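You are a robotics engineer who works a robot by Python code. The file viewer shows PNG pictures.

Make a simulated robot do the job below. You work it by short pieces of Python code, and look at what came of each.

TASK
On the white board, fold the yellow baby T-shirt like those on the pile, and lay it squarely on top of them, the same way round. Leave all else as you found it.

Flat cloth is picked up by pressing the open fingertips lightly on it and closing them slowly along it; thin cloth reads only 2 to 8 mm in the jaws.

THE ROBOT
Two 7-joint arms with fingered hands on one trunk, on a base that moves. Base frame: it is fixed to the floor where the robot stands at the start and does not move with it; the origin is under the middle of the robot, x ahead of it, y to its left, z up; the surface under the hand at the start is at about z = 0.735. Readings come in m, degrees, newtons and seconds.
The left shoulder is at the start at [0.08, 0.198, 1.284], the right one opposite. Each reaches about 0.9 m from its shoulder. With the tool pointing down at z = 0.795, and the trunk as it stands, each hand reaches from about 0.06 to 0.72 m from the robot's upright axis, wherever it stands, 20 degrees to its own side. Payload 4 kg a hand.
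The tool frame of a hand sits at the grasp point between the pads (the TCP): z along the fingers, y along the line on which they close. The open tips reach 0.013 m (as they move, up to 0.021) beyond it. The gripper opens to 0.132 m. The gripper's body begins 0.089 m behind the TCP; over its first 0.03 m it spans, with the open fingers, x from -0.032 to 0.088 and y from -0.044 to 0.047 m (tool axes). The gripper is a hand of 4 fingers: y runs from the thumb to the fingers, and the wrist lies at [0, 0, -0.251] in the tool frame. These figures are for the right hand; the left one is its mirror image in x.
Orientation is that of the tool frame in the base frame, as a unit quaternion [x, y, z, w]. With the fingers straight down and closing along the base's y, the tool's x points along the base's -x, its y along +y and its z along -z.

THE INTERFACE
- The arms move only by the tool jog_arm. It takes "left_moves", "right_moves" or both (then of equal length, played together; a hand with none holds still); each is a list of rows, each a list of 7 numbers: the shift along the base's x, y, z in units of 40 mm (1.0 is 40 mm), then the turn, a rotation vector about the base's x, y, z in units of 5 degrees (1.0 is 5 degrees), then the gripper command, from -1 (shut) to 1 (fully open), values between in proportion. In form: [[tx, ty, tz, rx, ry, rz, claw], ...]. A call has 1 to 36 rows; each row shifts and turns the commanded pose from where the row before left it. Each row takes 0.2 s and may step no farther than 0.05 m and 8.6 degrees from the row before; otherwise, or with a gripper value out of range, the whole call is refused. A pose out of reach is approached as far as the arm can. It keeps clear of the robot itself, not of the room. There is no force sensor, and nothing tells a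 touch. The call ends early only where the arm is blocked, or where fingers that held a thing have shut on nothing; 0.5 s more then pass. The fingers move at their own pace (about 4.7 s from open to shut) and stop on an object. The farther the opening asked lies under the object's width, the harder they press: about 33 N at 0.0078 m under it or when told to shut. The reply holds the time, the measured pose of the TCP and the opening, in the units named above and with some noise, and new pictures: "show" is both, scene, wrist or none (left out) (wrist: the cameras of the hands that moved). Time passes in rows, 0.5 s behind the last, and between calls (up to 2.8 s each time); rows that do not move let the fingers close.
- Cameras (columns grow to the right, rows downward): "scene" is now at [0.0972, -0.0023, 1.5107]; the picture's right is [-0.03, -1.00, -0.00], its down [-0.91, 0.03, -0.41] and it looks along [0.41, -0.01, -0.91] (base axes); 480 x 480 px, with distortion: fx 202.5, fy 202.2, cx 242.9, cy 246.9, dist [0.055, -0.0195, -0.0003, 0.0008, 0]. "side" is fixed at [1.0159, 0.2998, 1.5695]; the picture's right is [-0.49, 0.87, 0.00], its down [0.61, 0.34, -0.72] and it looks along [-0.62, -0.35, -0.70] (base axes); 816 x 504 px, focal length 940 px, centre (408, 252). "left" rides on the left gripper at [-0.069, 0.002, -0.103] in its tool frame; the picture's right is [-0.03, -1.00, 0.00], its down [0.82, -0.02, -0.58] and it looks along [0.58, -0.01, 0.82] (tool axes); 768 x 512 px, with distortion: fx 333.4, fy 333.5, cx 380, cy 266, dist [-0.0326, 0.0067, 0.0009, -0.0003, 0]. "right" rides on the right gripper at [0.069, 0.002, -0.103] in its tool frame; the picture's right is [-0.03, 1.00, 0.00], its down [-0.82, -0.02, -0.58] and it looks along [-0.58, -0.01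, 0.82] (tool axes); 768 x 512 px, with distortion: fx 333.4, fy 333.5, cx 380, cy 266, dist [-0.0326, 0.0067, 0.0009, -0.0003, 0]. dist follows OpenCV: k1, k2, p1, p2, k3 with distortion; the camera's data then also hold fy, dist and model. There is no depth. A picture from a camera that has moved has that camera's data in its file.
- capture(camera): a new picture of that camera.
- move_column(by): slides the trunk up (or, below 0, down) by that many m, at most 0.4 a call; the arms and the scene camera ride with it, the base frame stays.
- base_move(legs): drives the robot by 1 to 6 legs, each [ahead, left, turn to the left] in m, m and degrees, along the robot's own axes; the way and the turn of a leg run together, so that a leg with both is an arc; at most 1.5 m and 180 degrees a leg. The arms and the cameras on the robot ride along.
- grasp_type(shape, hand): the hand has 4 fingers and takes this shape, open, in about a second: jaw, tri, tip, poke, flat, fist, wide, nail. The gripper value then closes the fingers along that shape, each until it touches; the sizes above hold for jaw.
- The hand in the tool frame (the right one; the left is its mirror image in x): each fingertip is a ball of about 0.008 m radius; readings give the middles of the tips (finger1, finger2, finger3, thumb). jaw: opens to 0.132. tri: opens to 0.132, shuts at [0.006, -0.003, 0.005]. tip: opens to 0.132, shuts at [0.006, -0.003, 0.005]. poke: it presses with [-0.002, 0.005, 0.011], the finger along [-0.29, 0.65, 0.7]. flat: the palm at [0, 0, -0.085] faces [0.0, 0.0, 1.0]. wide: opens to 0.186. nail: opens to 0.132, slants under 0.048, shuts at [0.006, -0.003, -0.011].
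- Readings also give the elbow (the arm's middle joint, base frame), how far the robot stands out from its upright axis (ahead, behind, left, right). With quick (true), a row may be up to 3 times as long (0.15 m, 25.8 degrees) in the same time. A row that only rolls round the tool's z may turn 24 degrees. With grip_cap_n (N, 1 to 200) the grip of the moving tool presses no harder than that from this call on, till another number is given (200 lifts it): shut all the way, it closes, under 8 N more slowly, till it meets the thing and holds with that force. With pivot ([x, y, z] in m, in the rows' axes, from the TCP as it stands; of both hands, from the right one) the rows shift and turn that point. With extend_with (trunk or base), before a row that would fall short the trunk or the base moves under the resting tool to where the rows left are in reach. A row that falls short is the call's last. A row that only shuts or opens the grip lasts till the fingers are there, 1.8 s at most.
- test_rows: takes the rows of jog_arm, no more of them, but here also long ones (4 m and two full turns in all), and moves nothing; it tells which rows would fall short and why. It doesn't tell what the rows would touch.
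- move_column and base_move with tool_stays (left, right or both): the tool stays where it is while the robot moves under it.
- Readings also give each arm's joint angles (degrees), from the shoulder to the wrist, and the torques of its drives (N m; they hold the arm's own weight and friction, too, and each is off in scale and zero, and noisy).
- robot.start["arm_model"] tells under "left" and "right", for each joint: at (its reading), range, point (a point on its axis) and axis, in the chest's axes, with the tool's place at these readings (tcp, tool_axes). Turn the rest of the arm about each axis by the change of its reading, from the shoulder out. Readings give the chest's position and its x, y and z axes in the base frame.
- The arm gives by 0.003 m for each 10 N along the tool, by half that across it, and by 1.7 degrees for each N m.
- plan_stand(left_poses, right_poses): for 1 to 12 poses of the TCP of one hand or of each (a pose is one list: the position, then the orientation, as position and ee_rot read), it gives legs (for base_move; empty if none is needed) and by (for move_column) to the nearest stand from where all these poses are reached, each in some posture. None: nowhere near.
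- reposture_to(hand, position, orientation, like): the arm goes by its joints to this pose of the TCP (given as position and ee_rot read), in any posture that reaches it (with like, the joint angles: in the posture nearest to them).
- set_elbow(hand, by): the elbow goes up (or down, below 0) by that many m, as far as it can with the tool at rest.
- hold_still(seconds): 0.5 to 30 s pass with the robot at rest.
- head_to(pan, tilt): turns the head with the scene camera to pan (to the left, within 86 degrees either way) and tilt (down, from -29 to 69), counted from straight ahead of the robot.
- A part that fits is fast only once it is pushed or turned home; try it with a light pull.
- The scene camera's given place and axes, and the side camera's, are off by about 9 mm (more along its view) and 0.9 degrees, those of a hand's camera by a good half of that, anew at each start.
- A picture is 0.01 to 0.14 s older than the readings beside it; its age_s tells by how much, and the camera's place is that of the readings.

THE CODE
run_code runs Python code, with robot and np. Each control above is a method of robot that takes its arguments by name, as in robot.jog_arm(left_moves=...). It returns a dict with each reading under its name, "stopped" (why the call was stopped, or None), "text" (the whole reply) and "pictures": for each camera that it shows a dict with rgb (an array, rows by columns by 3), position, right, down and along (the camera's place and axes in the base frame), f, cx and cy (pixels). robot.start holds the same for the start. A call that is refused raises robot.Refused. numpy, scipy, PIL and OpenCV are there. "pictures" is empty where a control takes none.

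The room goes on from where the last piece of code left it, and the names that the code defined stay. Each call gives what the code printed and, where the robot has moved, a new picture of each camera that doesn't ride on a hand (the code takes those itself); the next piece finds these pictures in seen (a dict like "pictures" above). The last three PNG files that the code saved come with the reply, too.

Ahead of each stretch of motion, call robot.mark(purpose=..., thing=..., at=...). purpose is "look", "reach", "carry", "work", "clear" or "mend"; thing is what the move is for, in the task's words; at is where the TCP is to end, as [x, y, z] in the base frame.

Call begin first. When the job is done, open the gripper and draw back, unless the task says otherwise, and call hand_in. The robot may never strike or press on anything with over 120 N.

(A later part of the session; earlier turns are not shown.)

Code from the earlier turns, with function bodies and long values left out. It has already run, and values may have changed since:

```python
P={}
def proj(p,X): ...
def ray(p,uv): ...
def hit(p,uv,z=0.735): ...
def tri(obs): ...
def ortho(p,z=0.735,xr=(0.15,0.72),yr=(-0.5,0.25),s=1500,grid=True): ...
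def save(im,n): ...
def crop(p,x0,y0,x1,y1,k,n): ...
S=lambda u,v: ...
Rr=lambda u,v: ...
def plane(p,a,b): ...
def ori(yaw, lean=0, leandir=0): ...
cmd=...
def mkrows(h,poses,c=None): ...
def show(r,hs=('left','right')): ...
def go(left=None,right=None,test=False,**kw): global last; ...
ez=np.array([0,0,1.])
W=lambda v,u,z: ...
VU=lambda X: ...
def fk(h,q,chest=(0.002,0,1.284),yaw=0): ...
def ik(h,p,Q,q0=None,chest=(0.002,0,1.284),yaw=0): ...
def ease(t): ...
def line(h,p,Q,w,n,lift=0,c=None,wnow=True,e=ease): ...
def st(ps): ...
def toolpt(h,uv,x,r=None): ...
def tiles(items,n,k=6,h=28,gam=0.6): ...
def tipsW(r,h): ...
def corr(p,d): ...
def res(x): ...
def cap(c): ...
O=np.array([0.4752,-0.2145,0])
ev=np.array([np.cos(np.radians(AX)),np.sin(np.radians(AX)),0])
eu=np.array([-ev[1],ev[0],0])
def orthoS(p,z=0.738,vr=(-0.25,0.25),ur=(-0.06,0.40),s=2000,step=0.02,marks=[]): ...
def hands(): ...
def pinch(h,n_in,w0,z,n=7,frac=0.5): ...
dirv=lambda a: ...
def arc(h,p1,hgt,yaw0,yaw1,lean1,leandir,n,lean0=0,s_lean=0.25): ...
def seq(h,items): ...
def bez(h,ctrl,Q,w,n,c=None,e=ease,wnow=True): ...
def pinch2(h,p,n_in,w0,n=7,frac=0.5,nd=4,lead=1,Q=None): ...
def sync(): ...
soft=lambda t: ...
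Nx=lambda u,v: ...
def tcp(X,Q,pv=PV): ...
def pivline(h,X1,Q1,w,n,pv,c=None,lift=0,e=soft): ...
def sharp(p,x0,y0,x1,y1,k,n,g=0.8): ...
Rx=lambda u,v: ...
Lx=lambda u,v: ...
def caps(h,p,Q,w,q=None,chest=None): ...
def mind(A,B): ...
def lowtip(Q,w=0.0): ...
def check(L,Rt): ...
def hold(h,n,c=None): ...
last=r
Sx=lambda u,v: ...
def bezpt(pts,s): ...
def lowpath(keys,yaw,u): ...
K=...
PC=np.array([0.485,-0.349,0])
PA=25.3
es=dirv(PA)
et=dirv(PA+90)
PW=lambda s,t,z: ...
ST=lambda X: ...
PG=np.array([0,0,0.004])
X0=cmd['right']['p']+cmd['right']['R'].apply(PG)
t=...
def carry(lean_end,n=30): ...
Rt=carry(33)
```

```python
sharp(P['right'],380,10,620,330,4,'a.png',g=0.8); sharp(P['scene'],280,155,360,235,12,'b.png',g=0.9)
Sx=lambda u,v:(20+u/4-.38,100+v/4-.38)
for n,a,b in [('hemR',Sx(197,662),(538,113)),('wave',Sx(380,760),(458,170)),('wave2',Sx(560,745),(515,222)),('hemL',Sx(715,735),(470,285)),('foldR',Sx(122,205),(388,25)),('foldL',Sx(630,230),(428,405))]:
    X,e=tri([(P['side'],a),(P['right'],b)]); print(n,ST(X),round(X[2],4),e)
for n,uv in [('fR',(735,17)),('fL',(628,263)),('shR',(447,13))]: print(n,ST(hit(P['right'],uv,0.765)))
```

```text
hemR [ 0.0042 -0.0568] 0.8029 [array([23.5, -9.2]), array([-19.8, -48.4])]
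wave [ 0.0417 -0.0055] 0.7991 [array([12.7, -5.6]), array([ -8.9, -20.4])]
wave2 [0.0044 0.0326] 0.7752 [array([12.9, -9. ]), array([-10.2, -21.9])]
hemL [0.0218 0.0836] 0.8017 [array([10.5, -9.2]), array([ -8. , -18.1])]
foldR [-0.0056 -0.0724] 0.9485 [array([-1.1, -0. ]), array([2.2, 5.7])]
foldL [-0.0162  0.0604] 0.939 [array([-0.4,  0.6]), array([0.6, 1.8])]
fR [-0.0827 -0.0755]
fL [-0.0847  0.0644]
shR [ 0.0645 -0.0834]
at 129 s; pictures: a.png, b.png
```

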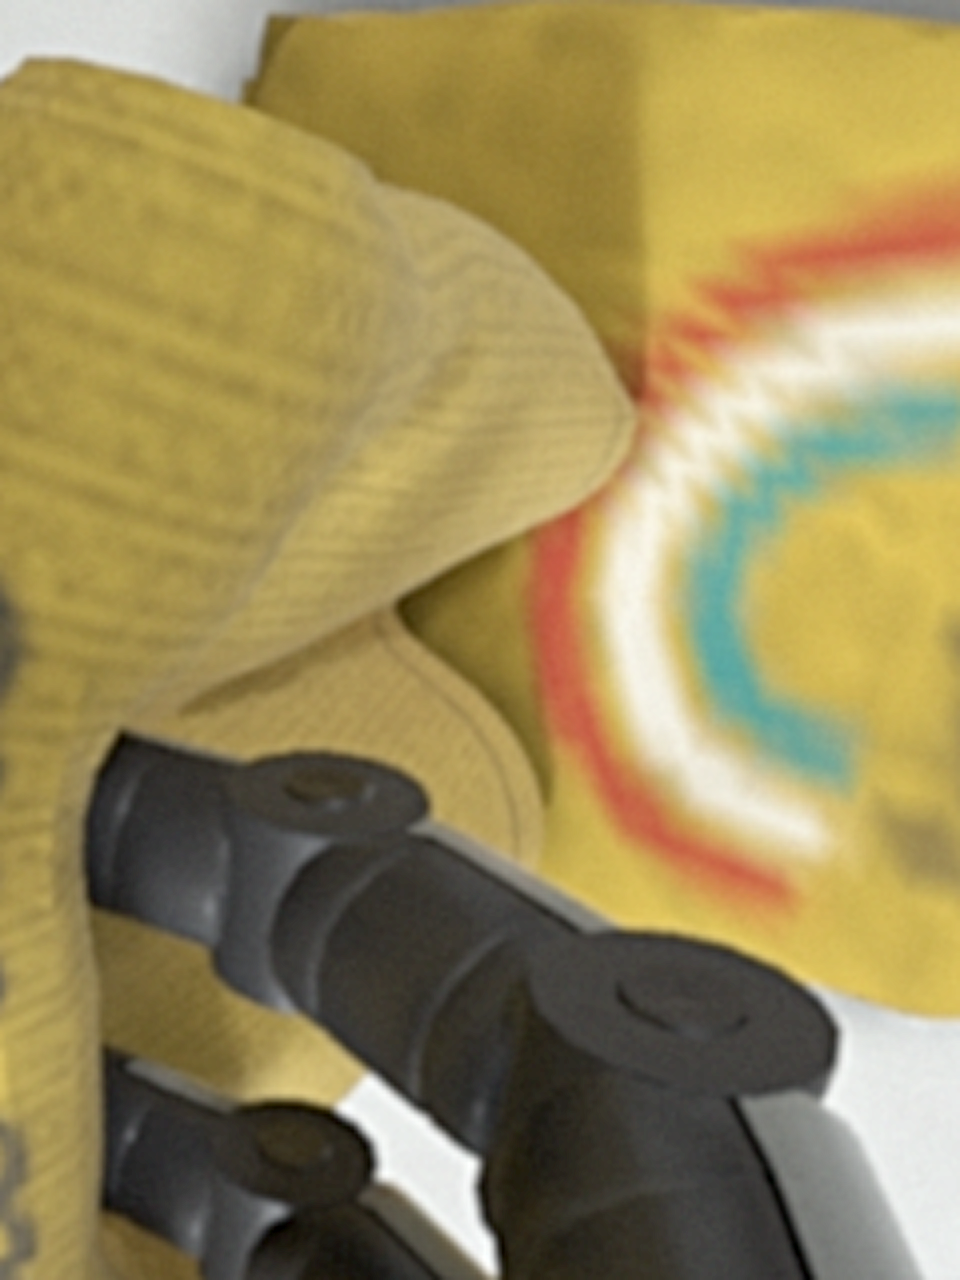

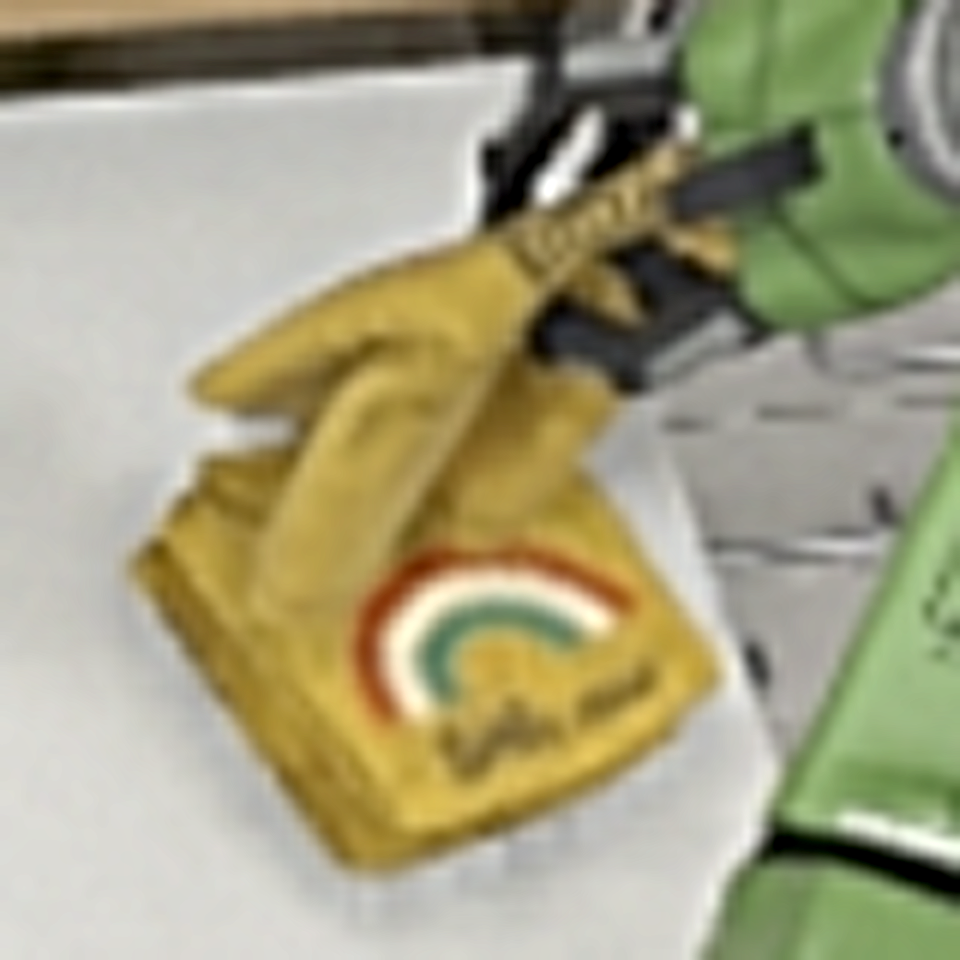

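```python
for uv in [(538,113),(478,163),(515,222),(470,285)]: print(ST(hit(P['right'],uv,0.795)))
for uv in [(200,390),(260,610),(490,535),(600,420)]: print('scene',ST(hit(P['scene'],(280+uv[0]/12-.46,155+uv[1]/12-.46),0.797)))
chest=np.array(last['chest position']); print(chest)
yaw=PA+88.5
for dx,dy,dz in [(0,0,0),(0,0,-0.08),(0,0,-0.16),(0,-0.15,0),(0,-0.15,-0.1),(0,0,0.06)]:
    o=[]
    for l in [22,28,34,40,46]:
        Q=ori(yaw,l,yaw+90); q,e,er=ik('right',tcp(PW(-0.057,0,0.79),Q,PG),Q,last['right_joint angles'],chest+[dx,dy,dz]); o.append((l,round(float(e),1),round(float(er),1)))
    print(dx,dy,dz,o,np.round(q))
```

```text
[-0.0095 -0.0321]
[0.0219 0.0019]
[-0.0095  0.0384]
[0.0152 0.1038]
scene [0.091  0.0417]
scene [0.0008 0.0754]
scene [-0.0097 -0.0137]
scene [ 0.0135 -0.0779]
[-0.1252 -0.0007  1.2773]
0 0 0 [(22, 0.0, 0.0), (28, 2.7, 3.1), (34, 7.2, 8.6), (40, 11.5, 14.1), (46, 15.6, 19.6)] [ 29.  20. -12. 102. 163. 109. -83.]
0 0 -0.08 [(22, 0.0, 0.0), (28, 0.0, 0.0), (34, 1.9, 2.3), (40, 6.4, 7.9), (46, 10.8, 13.4)] [ 33.  23. -12. 111. 163. 123. -89.]
0 0 -0.16 [(22, 0.0, 0.0), (28, 0.0, 0.0), (34, 0.0, 0.0), (40, 1.5, 1.8), (46, 5.9, 7.4)] [ 35.  27. -12. 117. 163. 135. -92.]
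0 -0.15 0 [(22, 0.0, 0.0), (28, 0.0, 0.0), (34, 3.6, 4.9), (40, 7.2, 9.8), (46, 10.6, 14.5)] [  7.   6. -12. 115. 163.  89. -53.]
0 -0.15 -0.1 [(22, 0.0, 0.0), (28, 0.0, 0.0), (34, 0.0, 0.0), (40, 2.2, 2.8), (46, 6.1, 7.9)] [ 13.  11. -12. 127. 163. 110. -64.]
0 0 0.06 [(22, 2.4, 2.6), (28, 6.8, 8.0), (34, 11.0, 13.3), (40, 14.9, 18.7), (46, 18.4, 24.2)] [ 26.  18. -12.  95. 163.  96. -75.]
at 129 s; pictures: none, as the robot has not moved
```

```python
Xa=cmd['right']['p']+cmd['right']['R'].apply(PG); Rt=[]
p1=[Xa,PW(0.07,0,0.932),PW(0.112,0,0.928),PW(0.106,0,0.903)]
p2=[PW(0.106,0,0.903),PW(0.065,0,0.893),PW(-0.018,0,0.848),PW(-0.038,0,0.794)]
for i in range(1,11):
    s=soft(i/10); Q=ori(yaw,33-2*s,yaw+90); Rt.append((tcp(bezpt(p1,s),Q,PG),Q,0))
for i in range(1,19):
    s=soft(i/18); Q=ori(yaw,31-8*min(1,s*1.3),yaw+90); Rt.append((tcp(bezpt(p2,s),Q,PG),Q,0))
t=go(right=Rt,test=True)
if 'every row' in t['text']:
    robot.mark(purpose='carry',thing='yellow baby T-shirt: lay it on the pile',at=list(map(float,Rt[-1][0])))
    r=go(right=Rt); save(cap('right')['rgb'],'h.png'); cap('side'); cap('scene'); sharp(P['side'],20,170,280,380,4,'c.png',g=0.9); sharp(P['scene'],280,165,360,245,12,'b.png',g=0.9)
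```

```text
right hand would fall short: row 9 (row 9: joint 3, 5 at its end (1 is at the shoulder); short by 0.007 m and 1.0 degrees; another posture of the arm reaches the last pose; with extend_with the robot looks for a place from which the rows are in reach)
right fingertips at the last pose, as now bent (base frame): [[0.451, -0.386, 0.791], [0.435, -0.354, 0.789], [0.452, -0.346, 0.797], [0.467, -0.38, 0.797]]
at 132 s; pictures: scene, side
```

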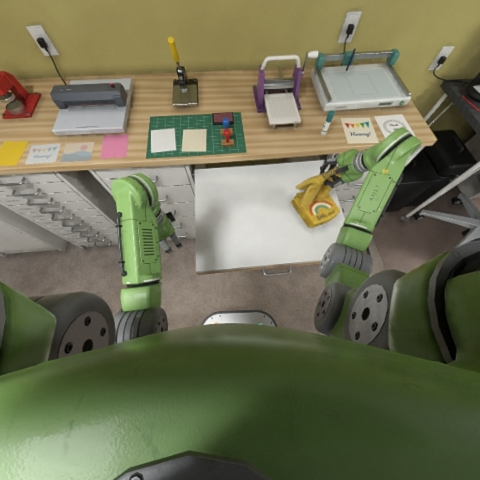

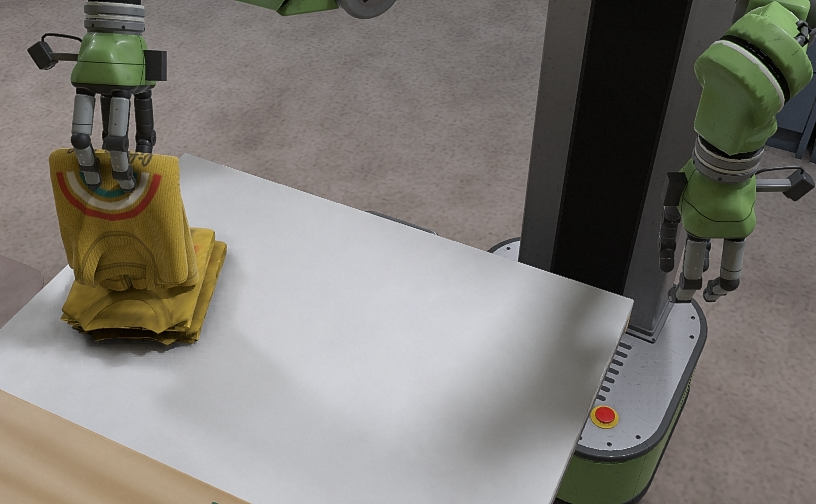

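```python
for l1,l2 in [(26,23),(23,22),(20,20)]:
    Rt=[]
    for i in range(1,11):
        s=soft(i/10); Q=ori(yaw,33+(l1-33)*s,yaw+90); Rt.append((tcp(bezpt(p1,s),Q,PG),Q,0))
    for i in range(1,19):
        s=soft(i/18); Q=ori(yaw,l1+(l2-l1)*min(1,s*1.3),yaw+90); Rt.append((tcp(bezpt(p2,s),Q,PG),Q,0))
    t=go(right=Rt,test=True)
    if 'every row' in t['text']: break
if 'every row' in t['text']:
    robot.mark(purpose='carry',thing='yellow baby T-shirt: lay it on the pile',at=list(map(float,Rt[-1][0])))
    r=go(right=Rt); save(cap('right')['rgb'],'h.png'); cap('side'); cap('scene'); sharp(P['side'],20,170,280,380,4,'c.png',g=0.9); sharp(P['scene'],280,165,360,245,12,'b.png',g=0.9)
```

```text
every row is in reach
right fingertips at the last pose, as now bent (base frame): [[0.451, -0.386, 0.791], [0.435, -0.354, 0.79], [0.452, -0.347, 0.797], [0.467, -0.38, 0.797]]
t 138.5 stopped None
right [ 0.4497 -0.3672  0.7975] err mm [ 0.5 -1.3 -0.2] rot [ 0.3  0.1 -0.3] w 0.0099
  tips [[0.0176, 0.0081, 0.0031], [-0.018, 0.01, 0.0037], [-0.0177, -0.0096, 0.0039], [0.019, -0.0098, 0.0038]] z [0.7914 0.7903 0.7978 0.7977]
  q [27.5, 10.1, 23.1, 70.7, 163.2, 108.2, -83.3] tau [-0.51, 14.22, 12.17, 6.82, 0.01, -0.05, -0.03]
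at 139 s; pictures: scene, side, h.png, c.png, b.png
```

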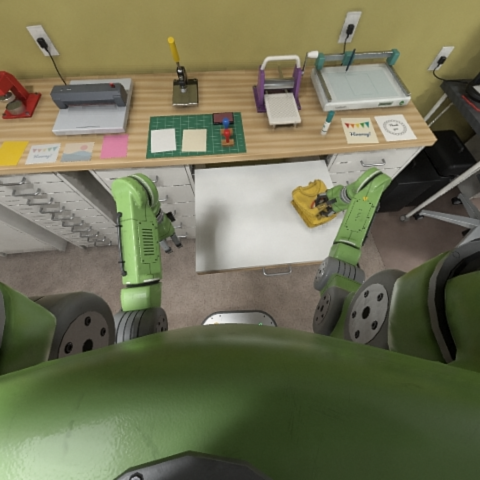

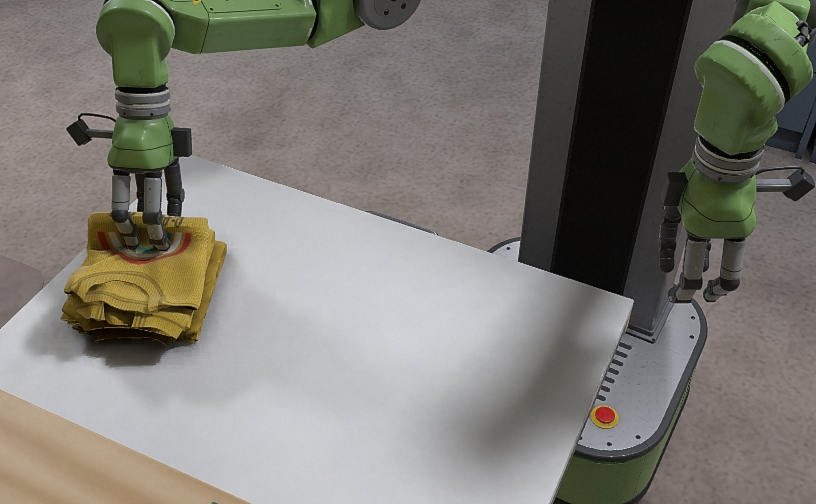

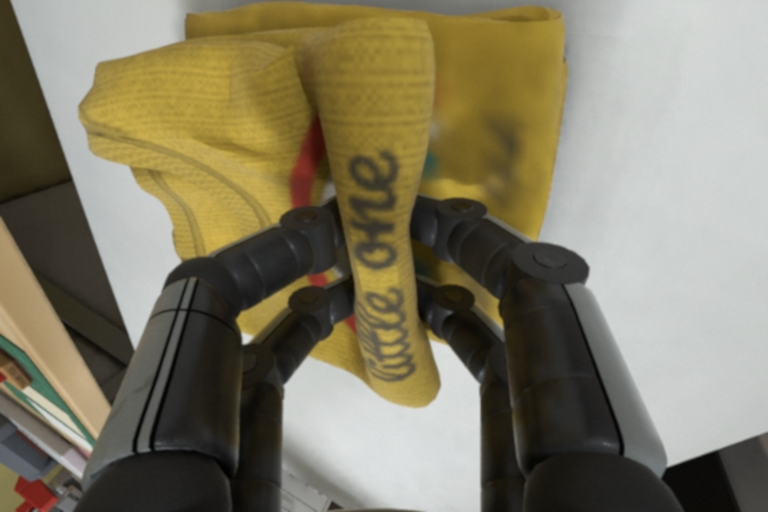

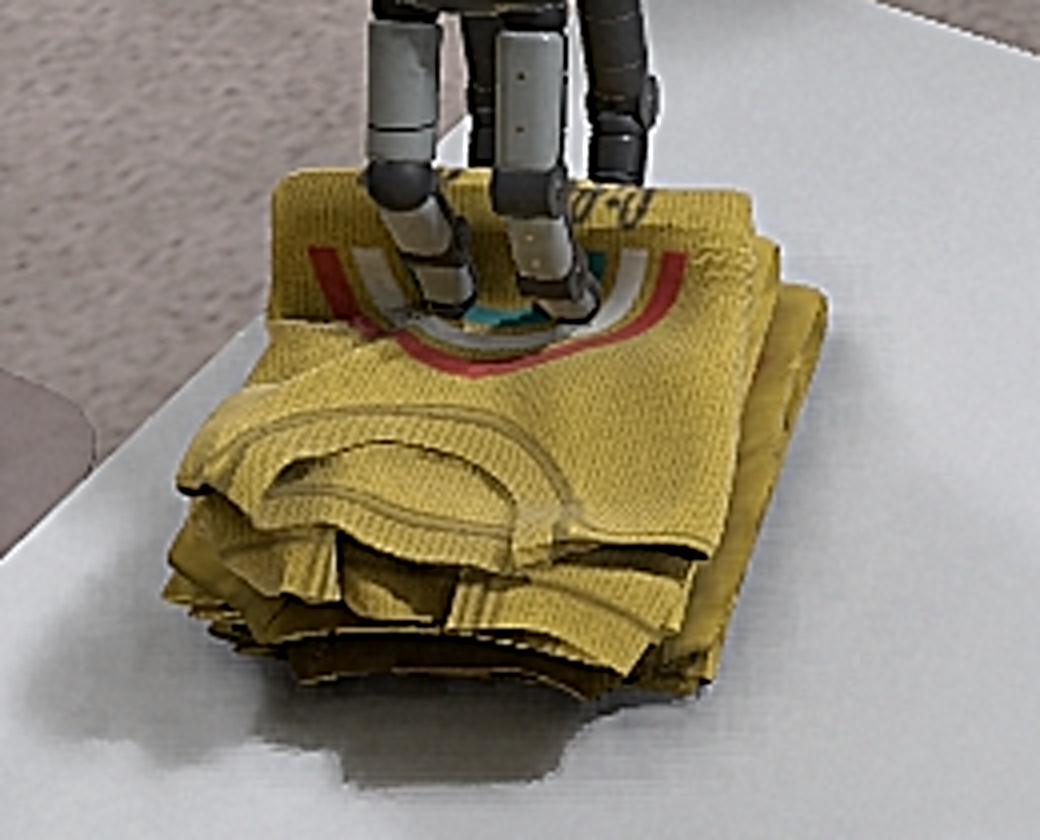

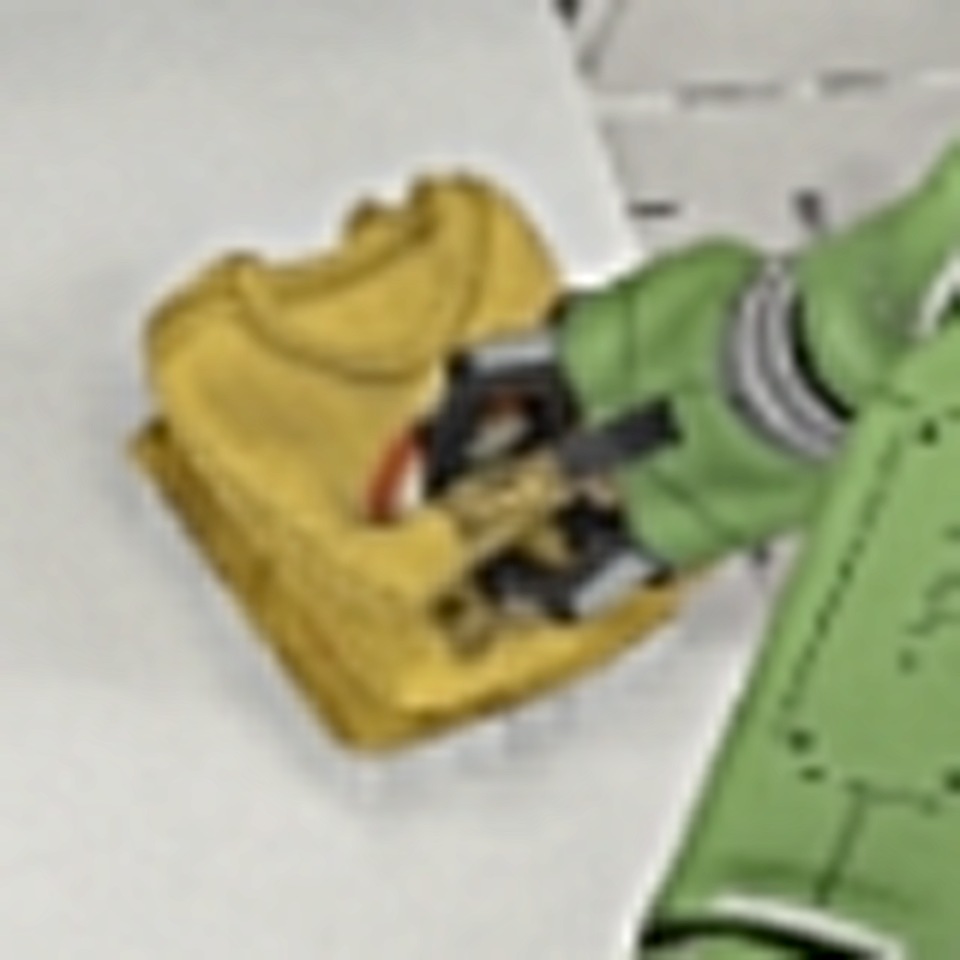

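```python
Sx=lambda u,v:(20+u/4-.38,170+v/4-.38); Cx=lambda u,v:(280+u/12-.46,165+v/12-.46)
pts={'shR':[('side',Sx(178,485)),('right',(97,63))],'nbR':[('side',Sx(215,490)),('right',(79,110))],'colR':[('side',Sx(255,528)),('right',(92,150)),('scene',Cx(420,185))],
'colL':[('side',Sx(520,568)),('scene',Cx(240,258))],'shL':[('side',Sx(710,550)),('scene',Cx(148,325))],'redtop':[('side',Sx(480,378)),('right',(290,205))],'foldR':[('side',Sx(280,180)),('right',(390,18))],'foldL':[('side',Sx(745,195)),('right',(420,404))]}
for n,o in pts.items():
    X,e=tri([(P[c],uv) for c,uv in o]); print(n,ST(X),round(X[2],4),e)
for n,uv in [('hemL',(625,675)),('hemLm',(447,628)),('hemRm',(338,600)),('hemR',(275,600)),('hemR2',(210,545))]: print(n,[ST(hit(P['side'],Sx(*uv),z)) for z in (0.77,0.78)])
def orthoP(p,z,s=2600,r=0.12):
    global O,ev,eu
    o=(O,ev,eu); O,ev,eu=PC,es,et
    im=orthoS(p,z=z,vr=(-r,r),ur=(-r,r),s=s,step=0.02); O,ev,eu=o; return im
save(np.hstack([orthoP(P['side'],0.77),orthoP(P['scene'],0.785)]),'a.png')
```

```text
shR [ 0.0642 -0.0689] 0.8067 [array([-0.1, -0. ]), array([0.2, 0.2])]
nbR [ 0.0728 -0.0542] 0.8151 [array([-0.7, -0. ]), array([1.7, 1.7])]
colR [ 0.0808 -0.0398] 0.8118 [array([ 0.6, -1.4]), array([ 4.8, -3.1]), array([-0.3, -0.5])]
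colL [0.0847 0.0319] 0.8041 [array([-0.7, -0.4]), array([-0.2,  0.1])]
shL [0.0739 0.0802] 0.8051 [array([-2.3, -1.3]), array([-0.6,  0.3])]
redtop [ 0.0032 -0.0093] 0.7895 [array([-4.4,  1.6]), array([ 6.5, 10.9])]
foldR [-0.0519 -0.0747] 0.8154 [array([ 0.2, -0. ]), array([-0.5, -1.5])]
foldL [-0.0604  0.0624] 0.8105 [array([-0.3,  0.5]), array([0.7, 1.4])]
hemL [array([0.0925, 0.0578]), array([0.1007, 0.0616])]
hemLm [array([0.0793, 0.0038]), array([0.0877, 0.0083])]
hemRm [array([ 0.0714, -0.0297]), array([ 0.0799, -0.0249])]
hemR [array([ 0.0727, -0.0475]), array([ 0.0812, -0.0424])]
hemR2 [array([ 0.0536, -0.0725]), array([ 0.0623, -0.0671])]
at 139 s; pictures: a.png
```

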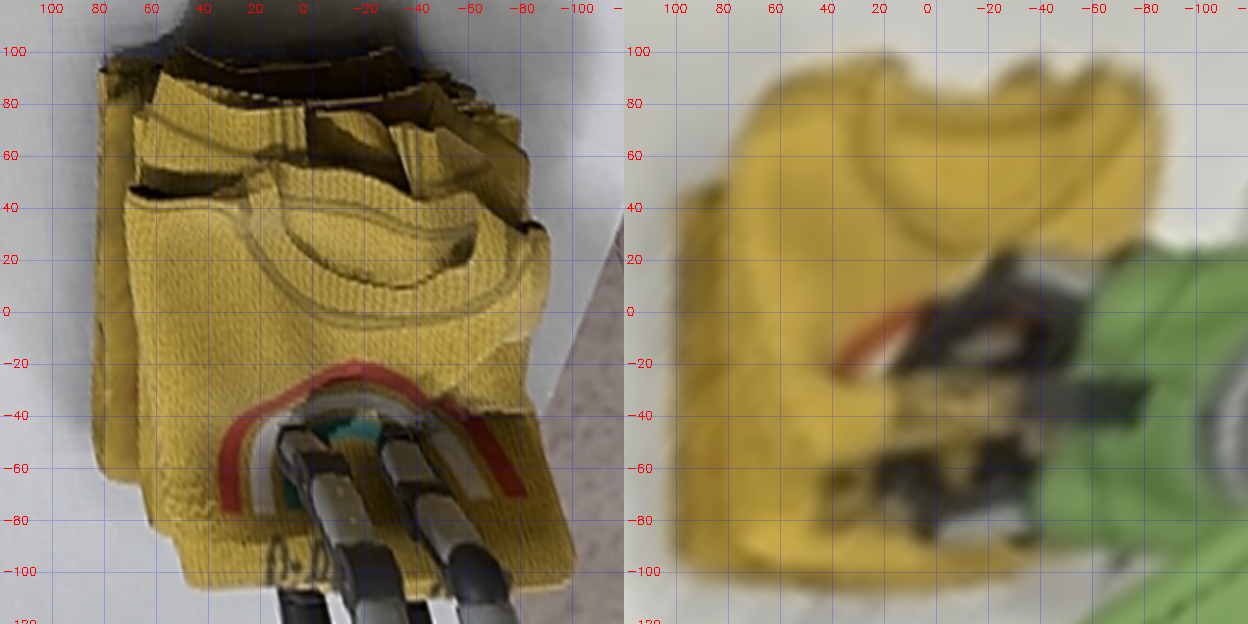

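```python
def uppath(keys,yaw,t=0.0):
    out=[]
    for (a,b) in zip(keys[:-1],keys[1:]):
        for i in range(1,b[4]+1):
            s_,z,w,l=[a[k]+(b[k]-a[k])*i/b[4] for k in range(4)]
            Q=ori(yaw,l,yaw+90); out.append((tcp(PW(s_,t,z),Q,np.array([0,-(max(w,0.005)/2+0.008),0.005])),Q,w))
    return out
up=cmd['right']['p']+cmd['right']['R'].apply([0,-0.0105,0.005]); print(ST(up),up[2])
K=[(ST(up)[0],up[2],0.0,23,0),(-0.032,0.794,0.0,22,1),(-0.033,0.794,0.018,10,4),(-0.034,0.793,0.054,0,7)]
Rt=uppath(K,yaw)
t=go(right=Rt,test=True)
if 'every row' in t['text']:
    robot.mark(purpose='clear',thing='yellow baby T-shirt: let go on the pile',at=list(map(float,Rt[-1][0])))
    r=go(right=Rt); save(cap('right')['rgb'],'h.png'); cap('side'); cap('scene'); sharp(P['side'],20,170,280,380,4,'c.png',g=0.9)
```

```text
[-0.0279 -0.0003] 0.797182171995685
every row is in reach
right fingertips at the last pose, as now bent (base frame): [[0.423, -0.399, 0.794], [0.406, -0.367, 0.793], [0.425, -0.359, 0.793], [0.439, -0.393, 0.793]]
t 143.4 stopped None
right [ 0.4227 -0.3795  0.7975] err mm [ 0.5 -1.8 -0.5] rot [ 0.  -0.2 -0.3] w 0.0252
  tips [[0.0182, 0.0124, 0.0039], [-0.0182, 0.0131, 0.0045], [-0.0179, -0.017, 0.0035], [0.0174, -0.0197, 0.0037]] z [0.7936 0.793  0.794  0.7939]
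  q [21.4, 17.9, 26.6, 56.1, 136.3, 125.1, -88.7] tau [-0.68, 16.36, 13.25, 6.93, -0.09, 0.05, 0.05]
at 144 s; pictures: scene, side, h.png, c.png
```

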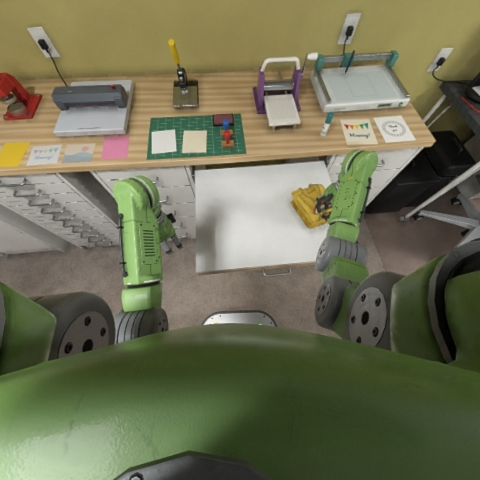

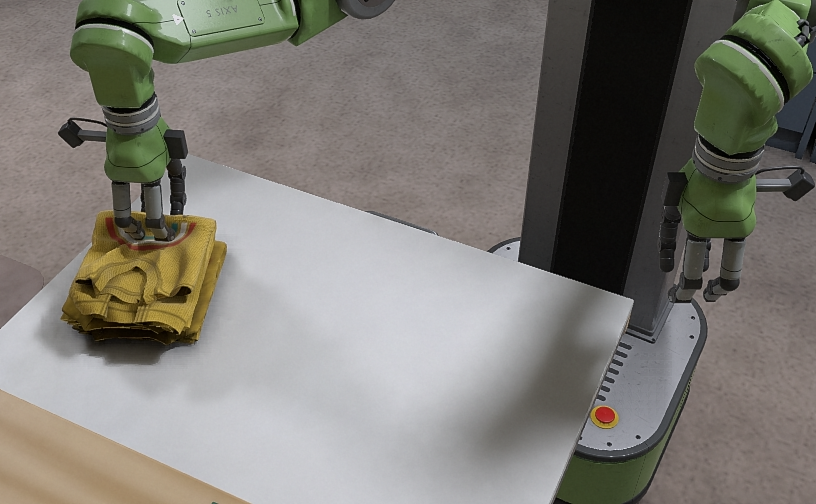

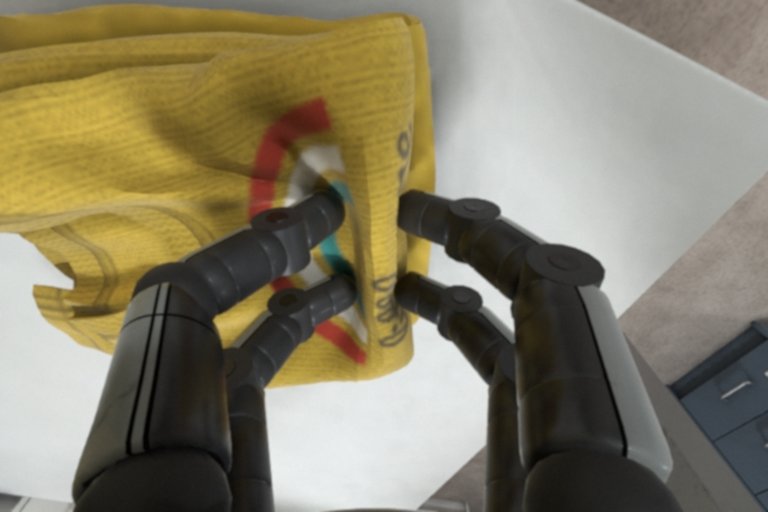

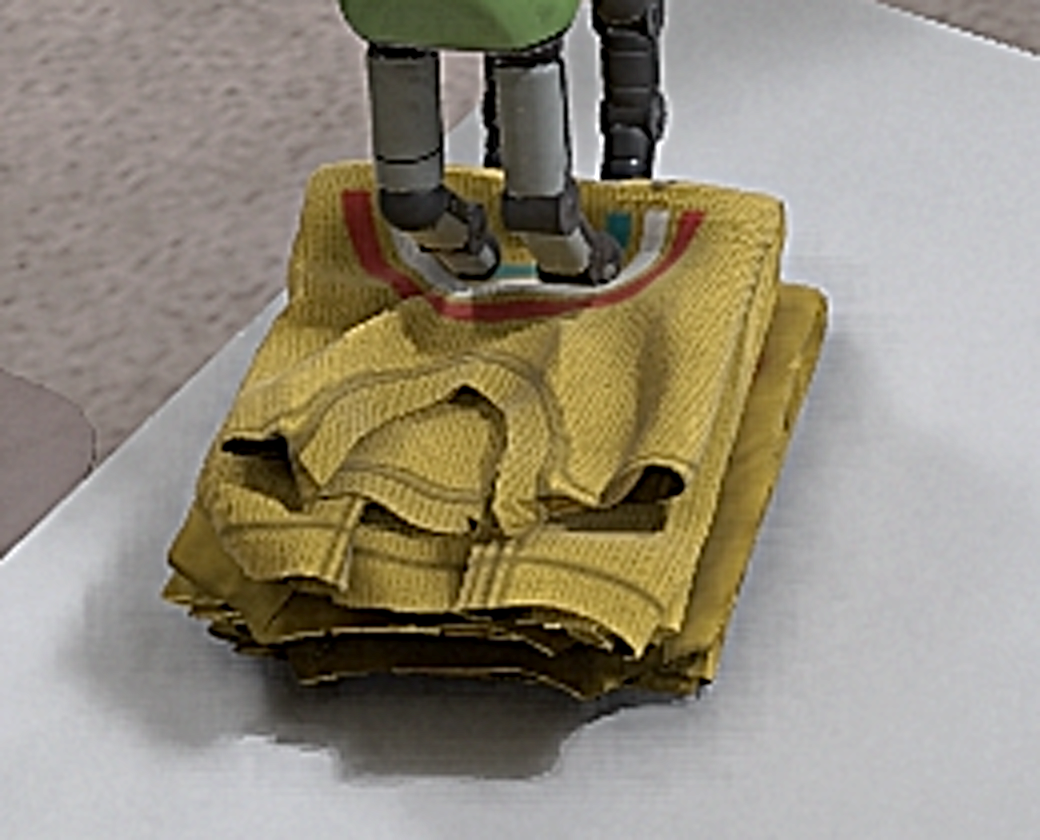

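```python
r=robot.capture(camera='right'); print({k:r[k] for k in r if k.startswith('right') or k=='clock'}); print(last['text'][-600:])
cap('right');cap('side');cap('scene'); save(P['right']['rgb'],'h.png'); sharp(P['side'],20,170,280,380,4,'c.png',g=0.9); save(np.hstack([orthoP(P['side'],0.785),orthoP(P['right'],0.79)]),'a.png')
```

```text
{}
 [-0.0182, 0.0131, 0.0045], [-0.0179, -0.017, 0.0035], [0.0174, -0.0197, 0.0037]]
right_joint angles: [21.4, 17.9, 26.6, 56.1, 136.3, 125.1, -88.7]
right_joint torques: [-0.68, 16.36, 13.25, 6.93, -0.09, 0.05, 0.05]
right_elbow: [0.134, -0.268, 1.029]
right joints allow a turn about the tool's z of: [260.0, -90.0]
trunk travel left (down, up): [-0.694, 0.146]
robot x, y, heading: [-0.1299, -0.0002, 0.2]
stands out: [0.62, 0.28, 0.31, 0.47]
chest position: [-0.1253, -0.0006, 1.2835]
chest axes: [[1.0, 0.0024, -0.0018], [-0.0024, 1.0, 0.0004], [0.0018, -0.0004, 1.0]]
head pan, tilt: [-1.8, 65.8]
at 144 s; pictures: h.png, c.png, a.png
```

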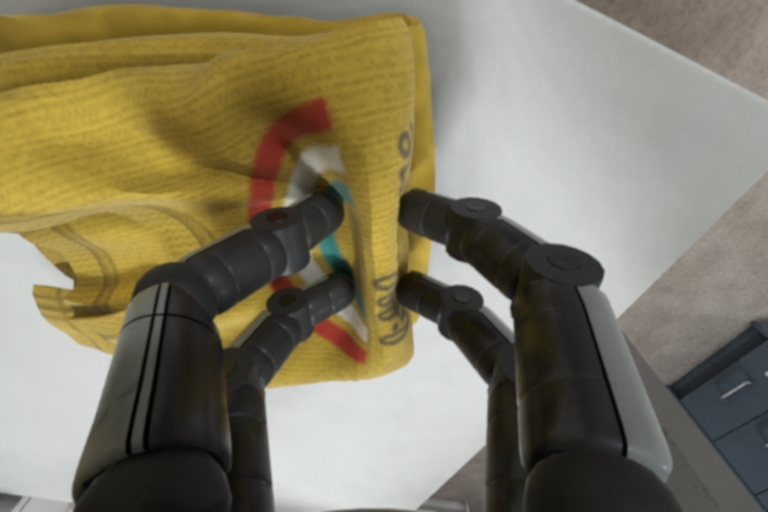

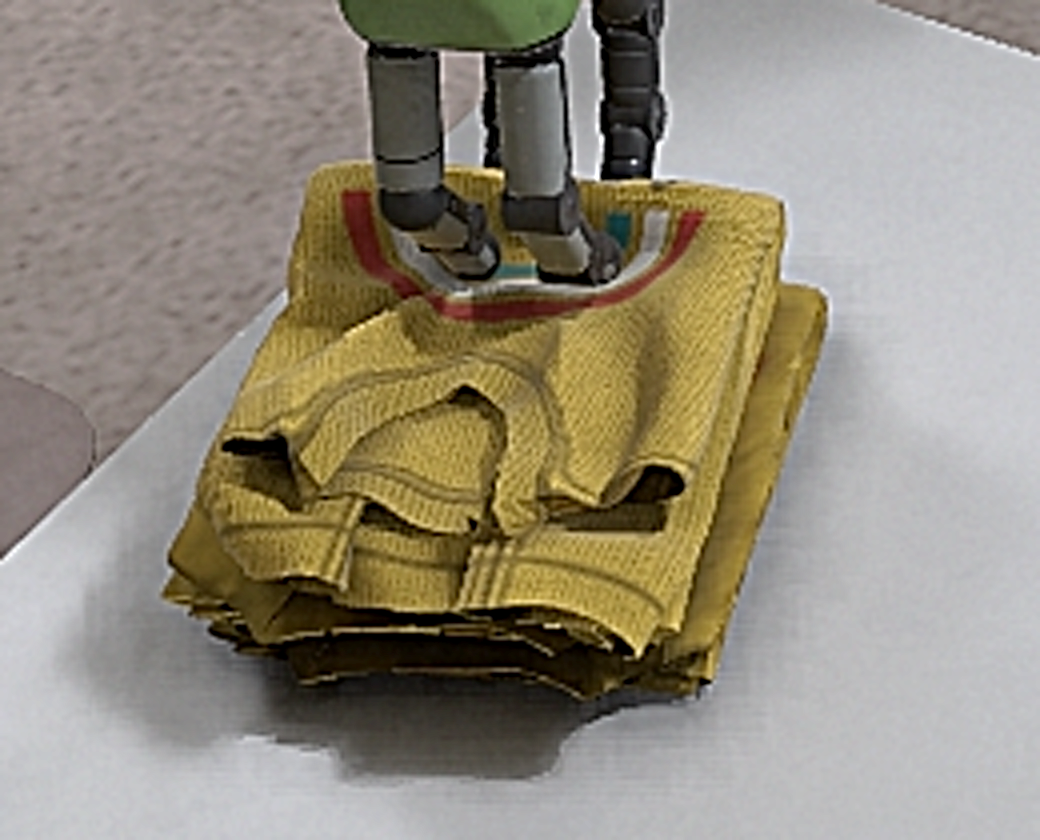

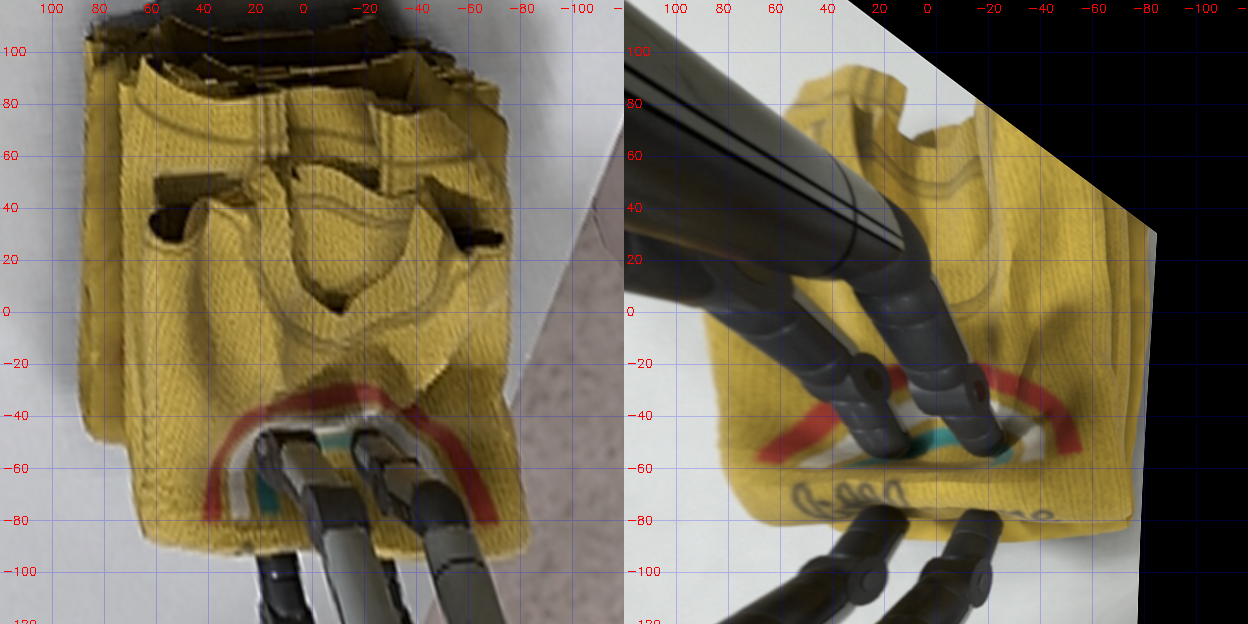

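```python
c=cmd['right']; Rt=[(c['p'],c['R'],0.056)]*2
robot.mark(purpose='clear',thing='yellow baby T-shirt: let go on the pile',at=list(map(float,c['p'])))
r=go(right=Rt,grip_cap_n=200); save(cap('right')['rgb'],'h.png'); cap('side'); cap('scene'); sharp(P['side'],20,170,280,380,4,'c.png',g=0.9)
```

```text
t 145.1 stopped None
right [ 0.4229 -0.3797  0.797 ] err mm [ 0.7 -2.  -1. ] rot [ 0.2 -0.1 -0.3] w 0.0377
  tips [[0.0182, 0.0166, 0.0005], [-0.0179, 0.016, 0.0008], [-0.0182, -0.019, 0.0009], [0.018, -0.0244, 0.0032]] z [0.7964 0.7962 0.7962 0.7938]
  q [21.5, 17.8, 26.6, 56.2, 136.4, 125.0, -88.7] tau [-0.6, 15.79, 13.3, 6.73, -0.24, 0.04, 0.09]
at 145 s; pictures: scene, side, h.png, c.png
```

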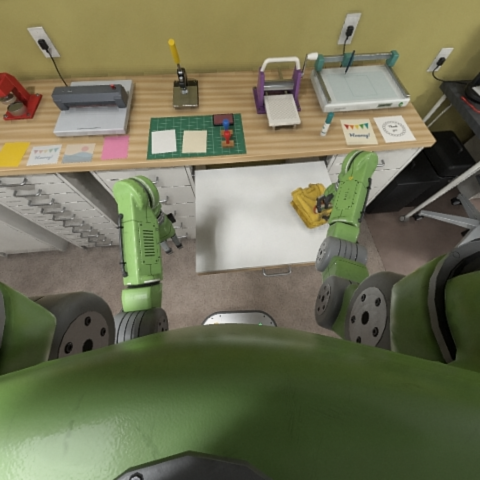

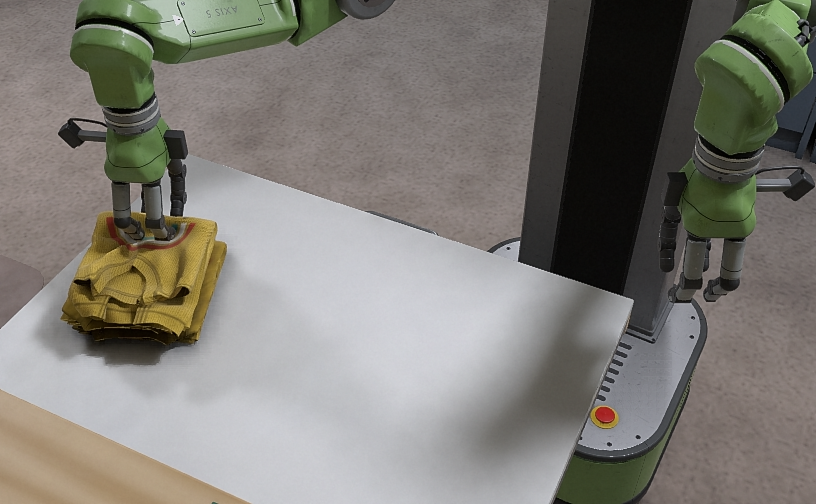

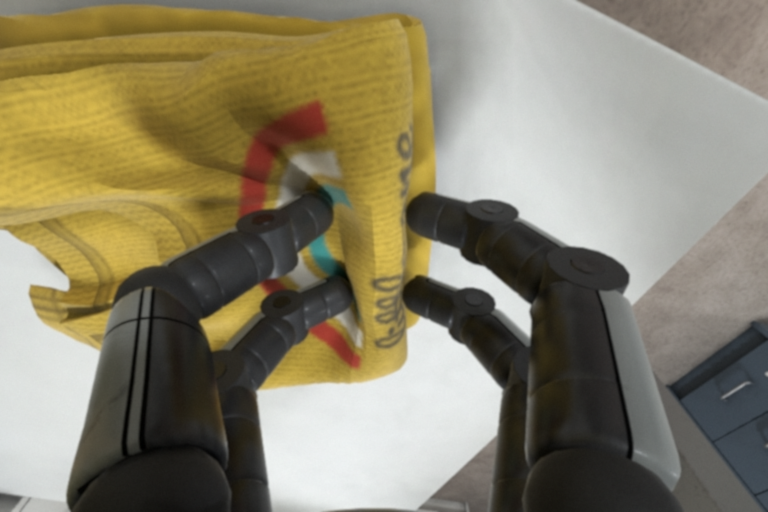

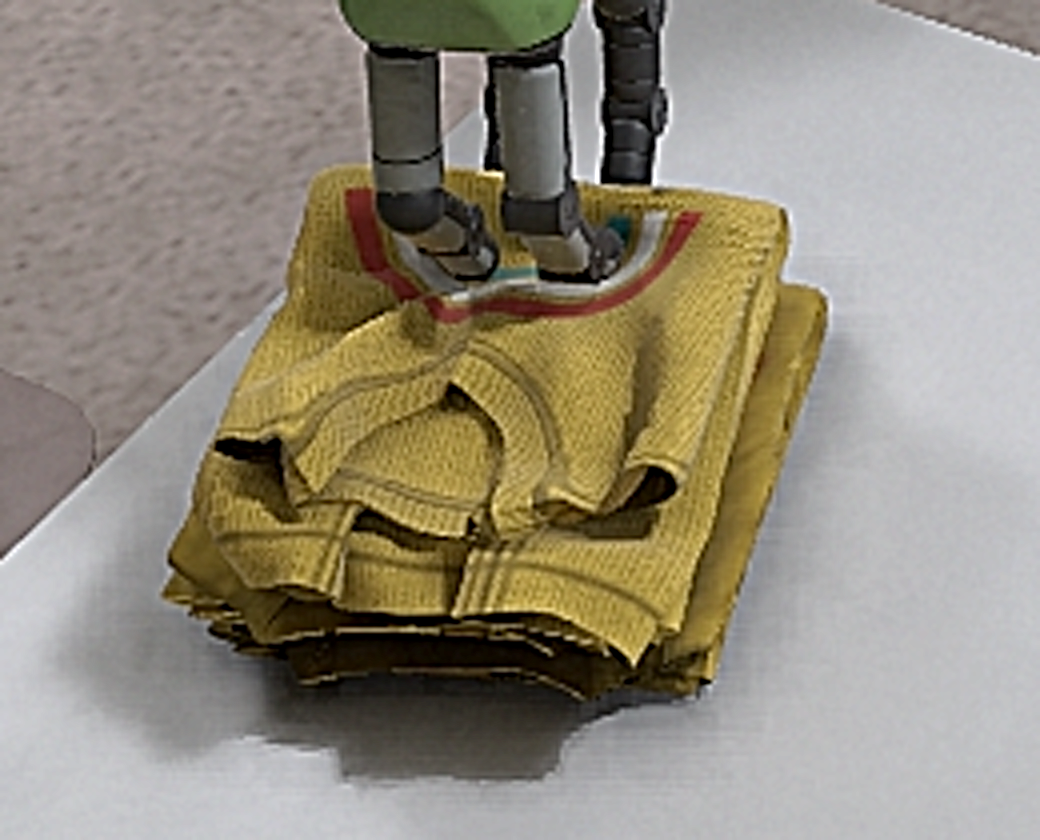

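```python
cap('right'); sharp(P['right'],270,120,500,390,4,'a.png',g=0.8); cap('scene'); sharp(P['side'],90,190,220,270,8,'c.png',g=0.8)
print([(ST(x),round(x[2],4)) for x in tipsW(last,'right')])
```

```text
[(array([-0.0864, -0.0189]), np.float64(0.7964)), (array([-0.0847,  0.0172]), np.float64(0.7962)), (array([-0.0497,  0.0164]), np.float64(0.7962)), (array([-0.0454, -0.02  ]), np.float64(0.7938))]
at 146 s; pictures: a.png, c.png
```

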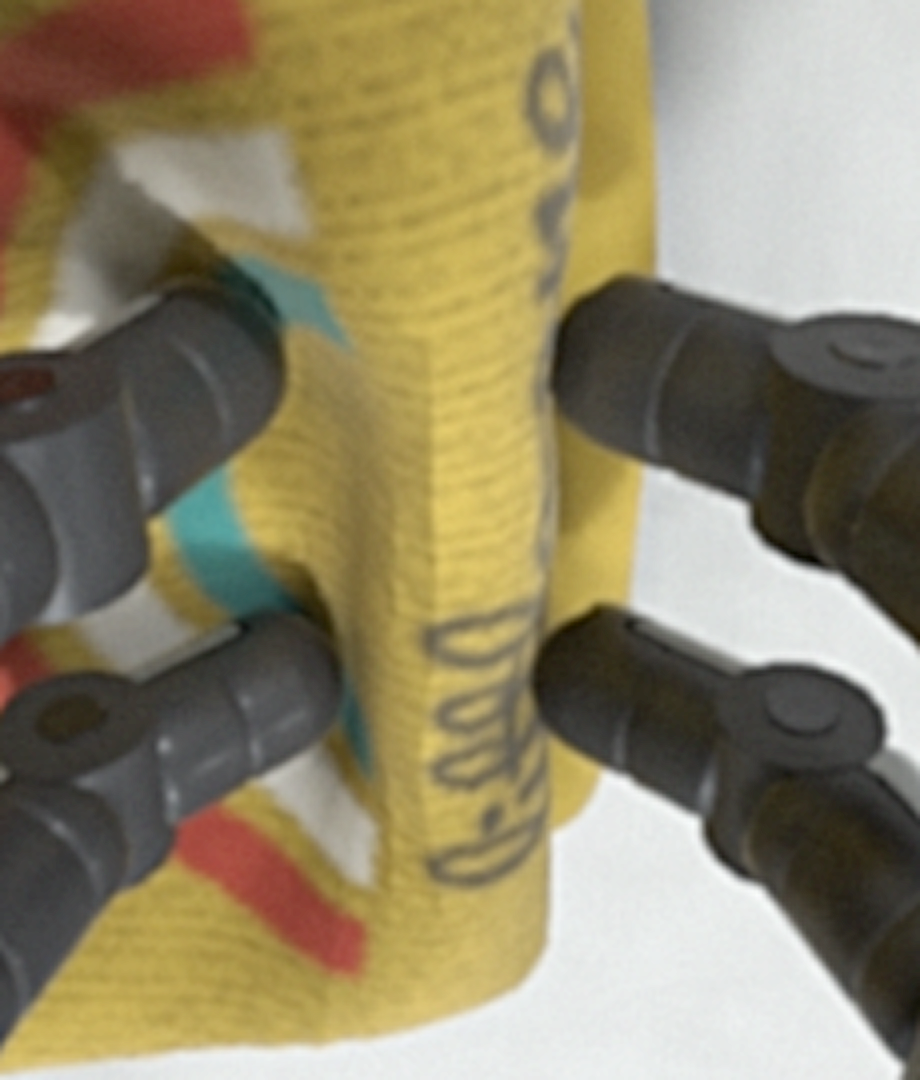

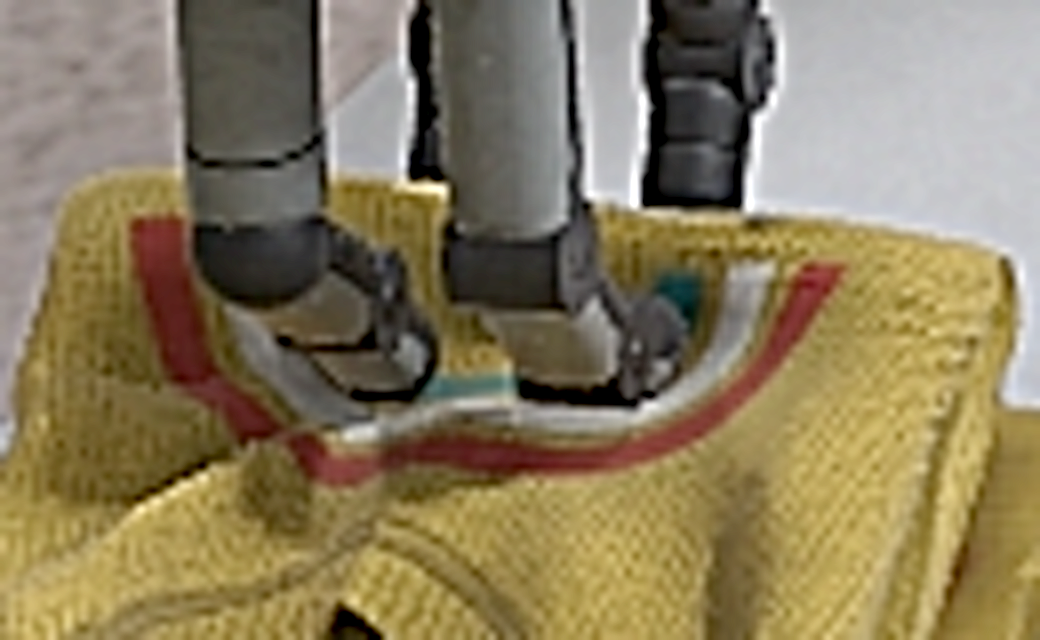

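```python
r=robot.hold_still(seconds=1.0); last=r; show(r,['right']); save(cap('right')['rgb'],'h.png')
```

```text
t 146.8 stopped None
right [ 0.4224 -0.38    0.7973] err mm [ 0.2 -2.3 -0.7] rot [ 0.2 -0.1 -0.3] w 0.0262
  tips [[0.0178, 0.0187, 0.0046], [-0.0177, 0.0176, 0.0052], [-0.0175, -0.0194, 0.0043], [0.0179, -0.0214, 0.0052]] z [0.7926 0.7921 0.7931 0.7921]
  q [21.5, 17.8, 26.6, 56.2, 136.3, 125.0, -88.8] tau [-0.65, 16.18, 13.15, 6.71, -0.08, 0.06, 0.05]
at 147 s; pictures: scene, side, h.png
```

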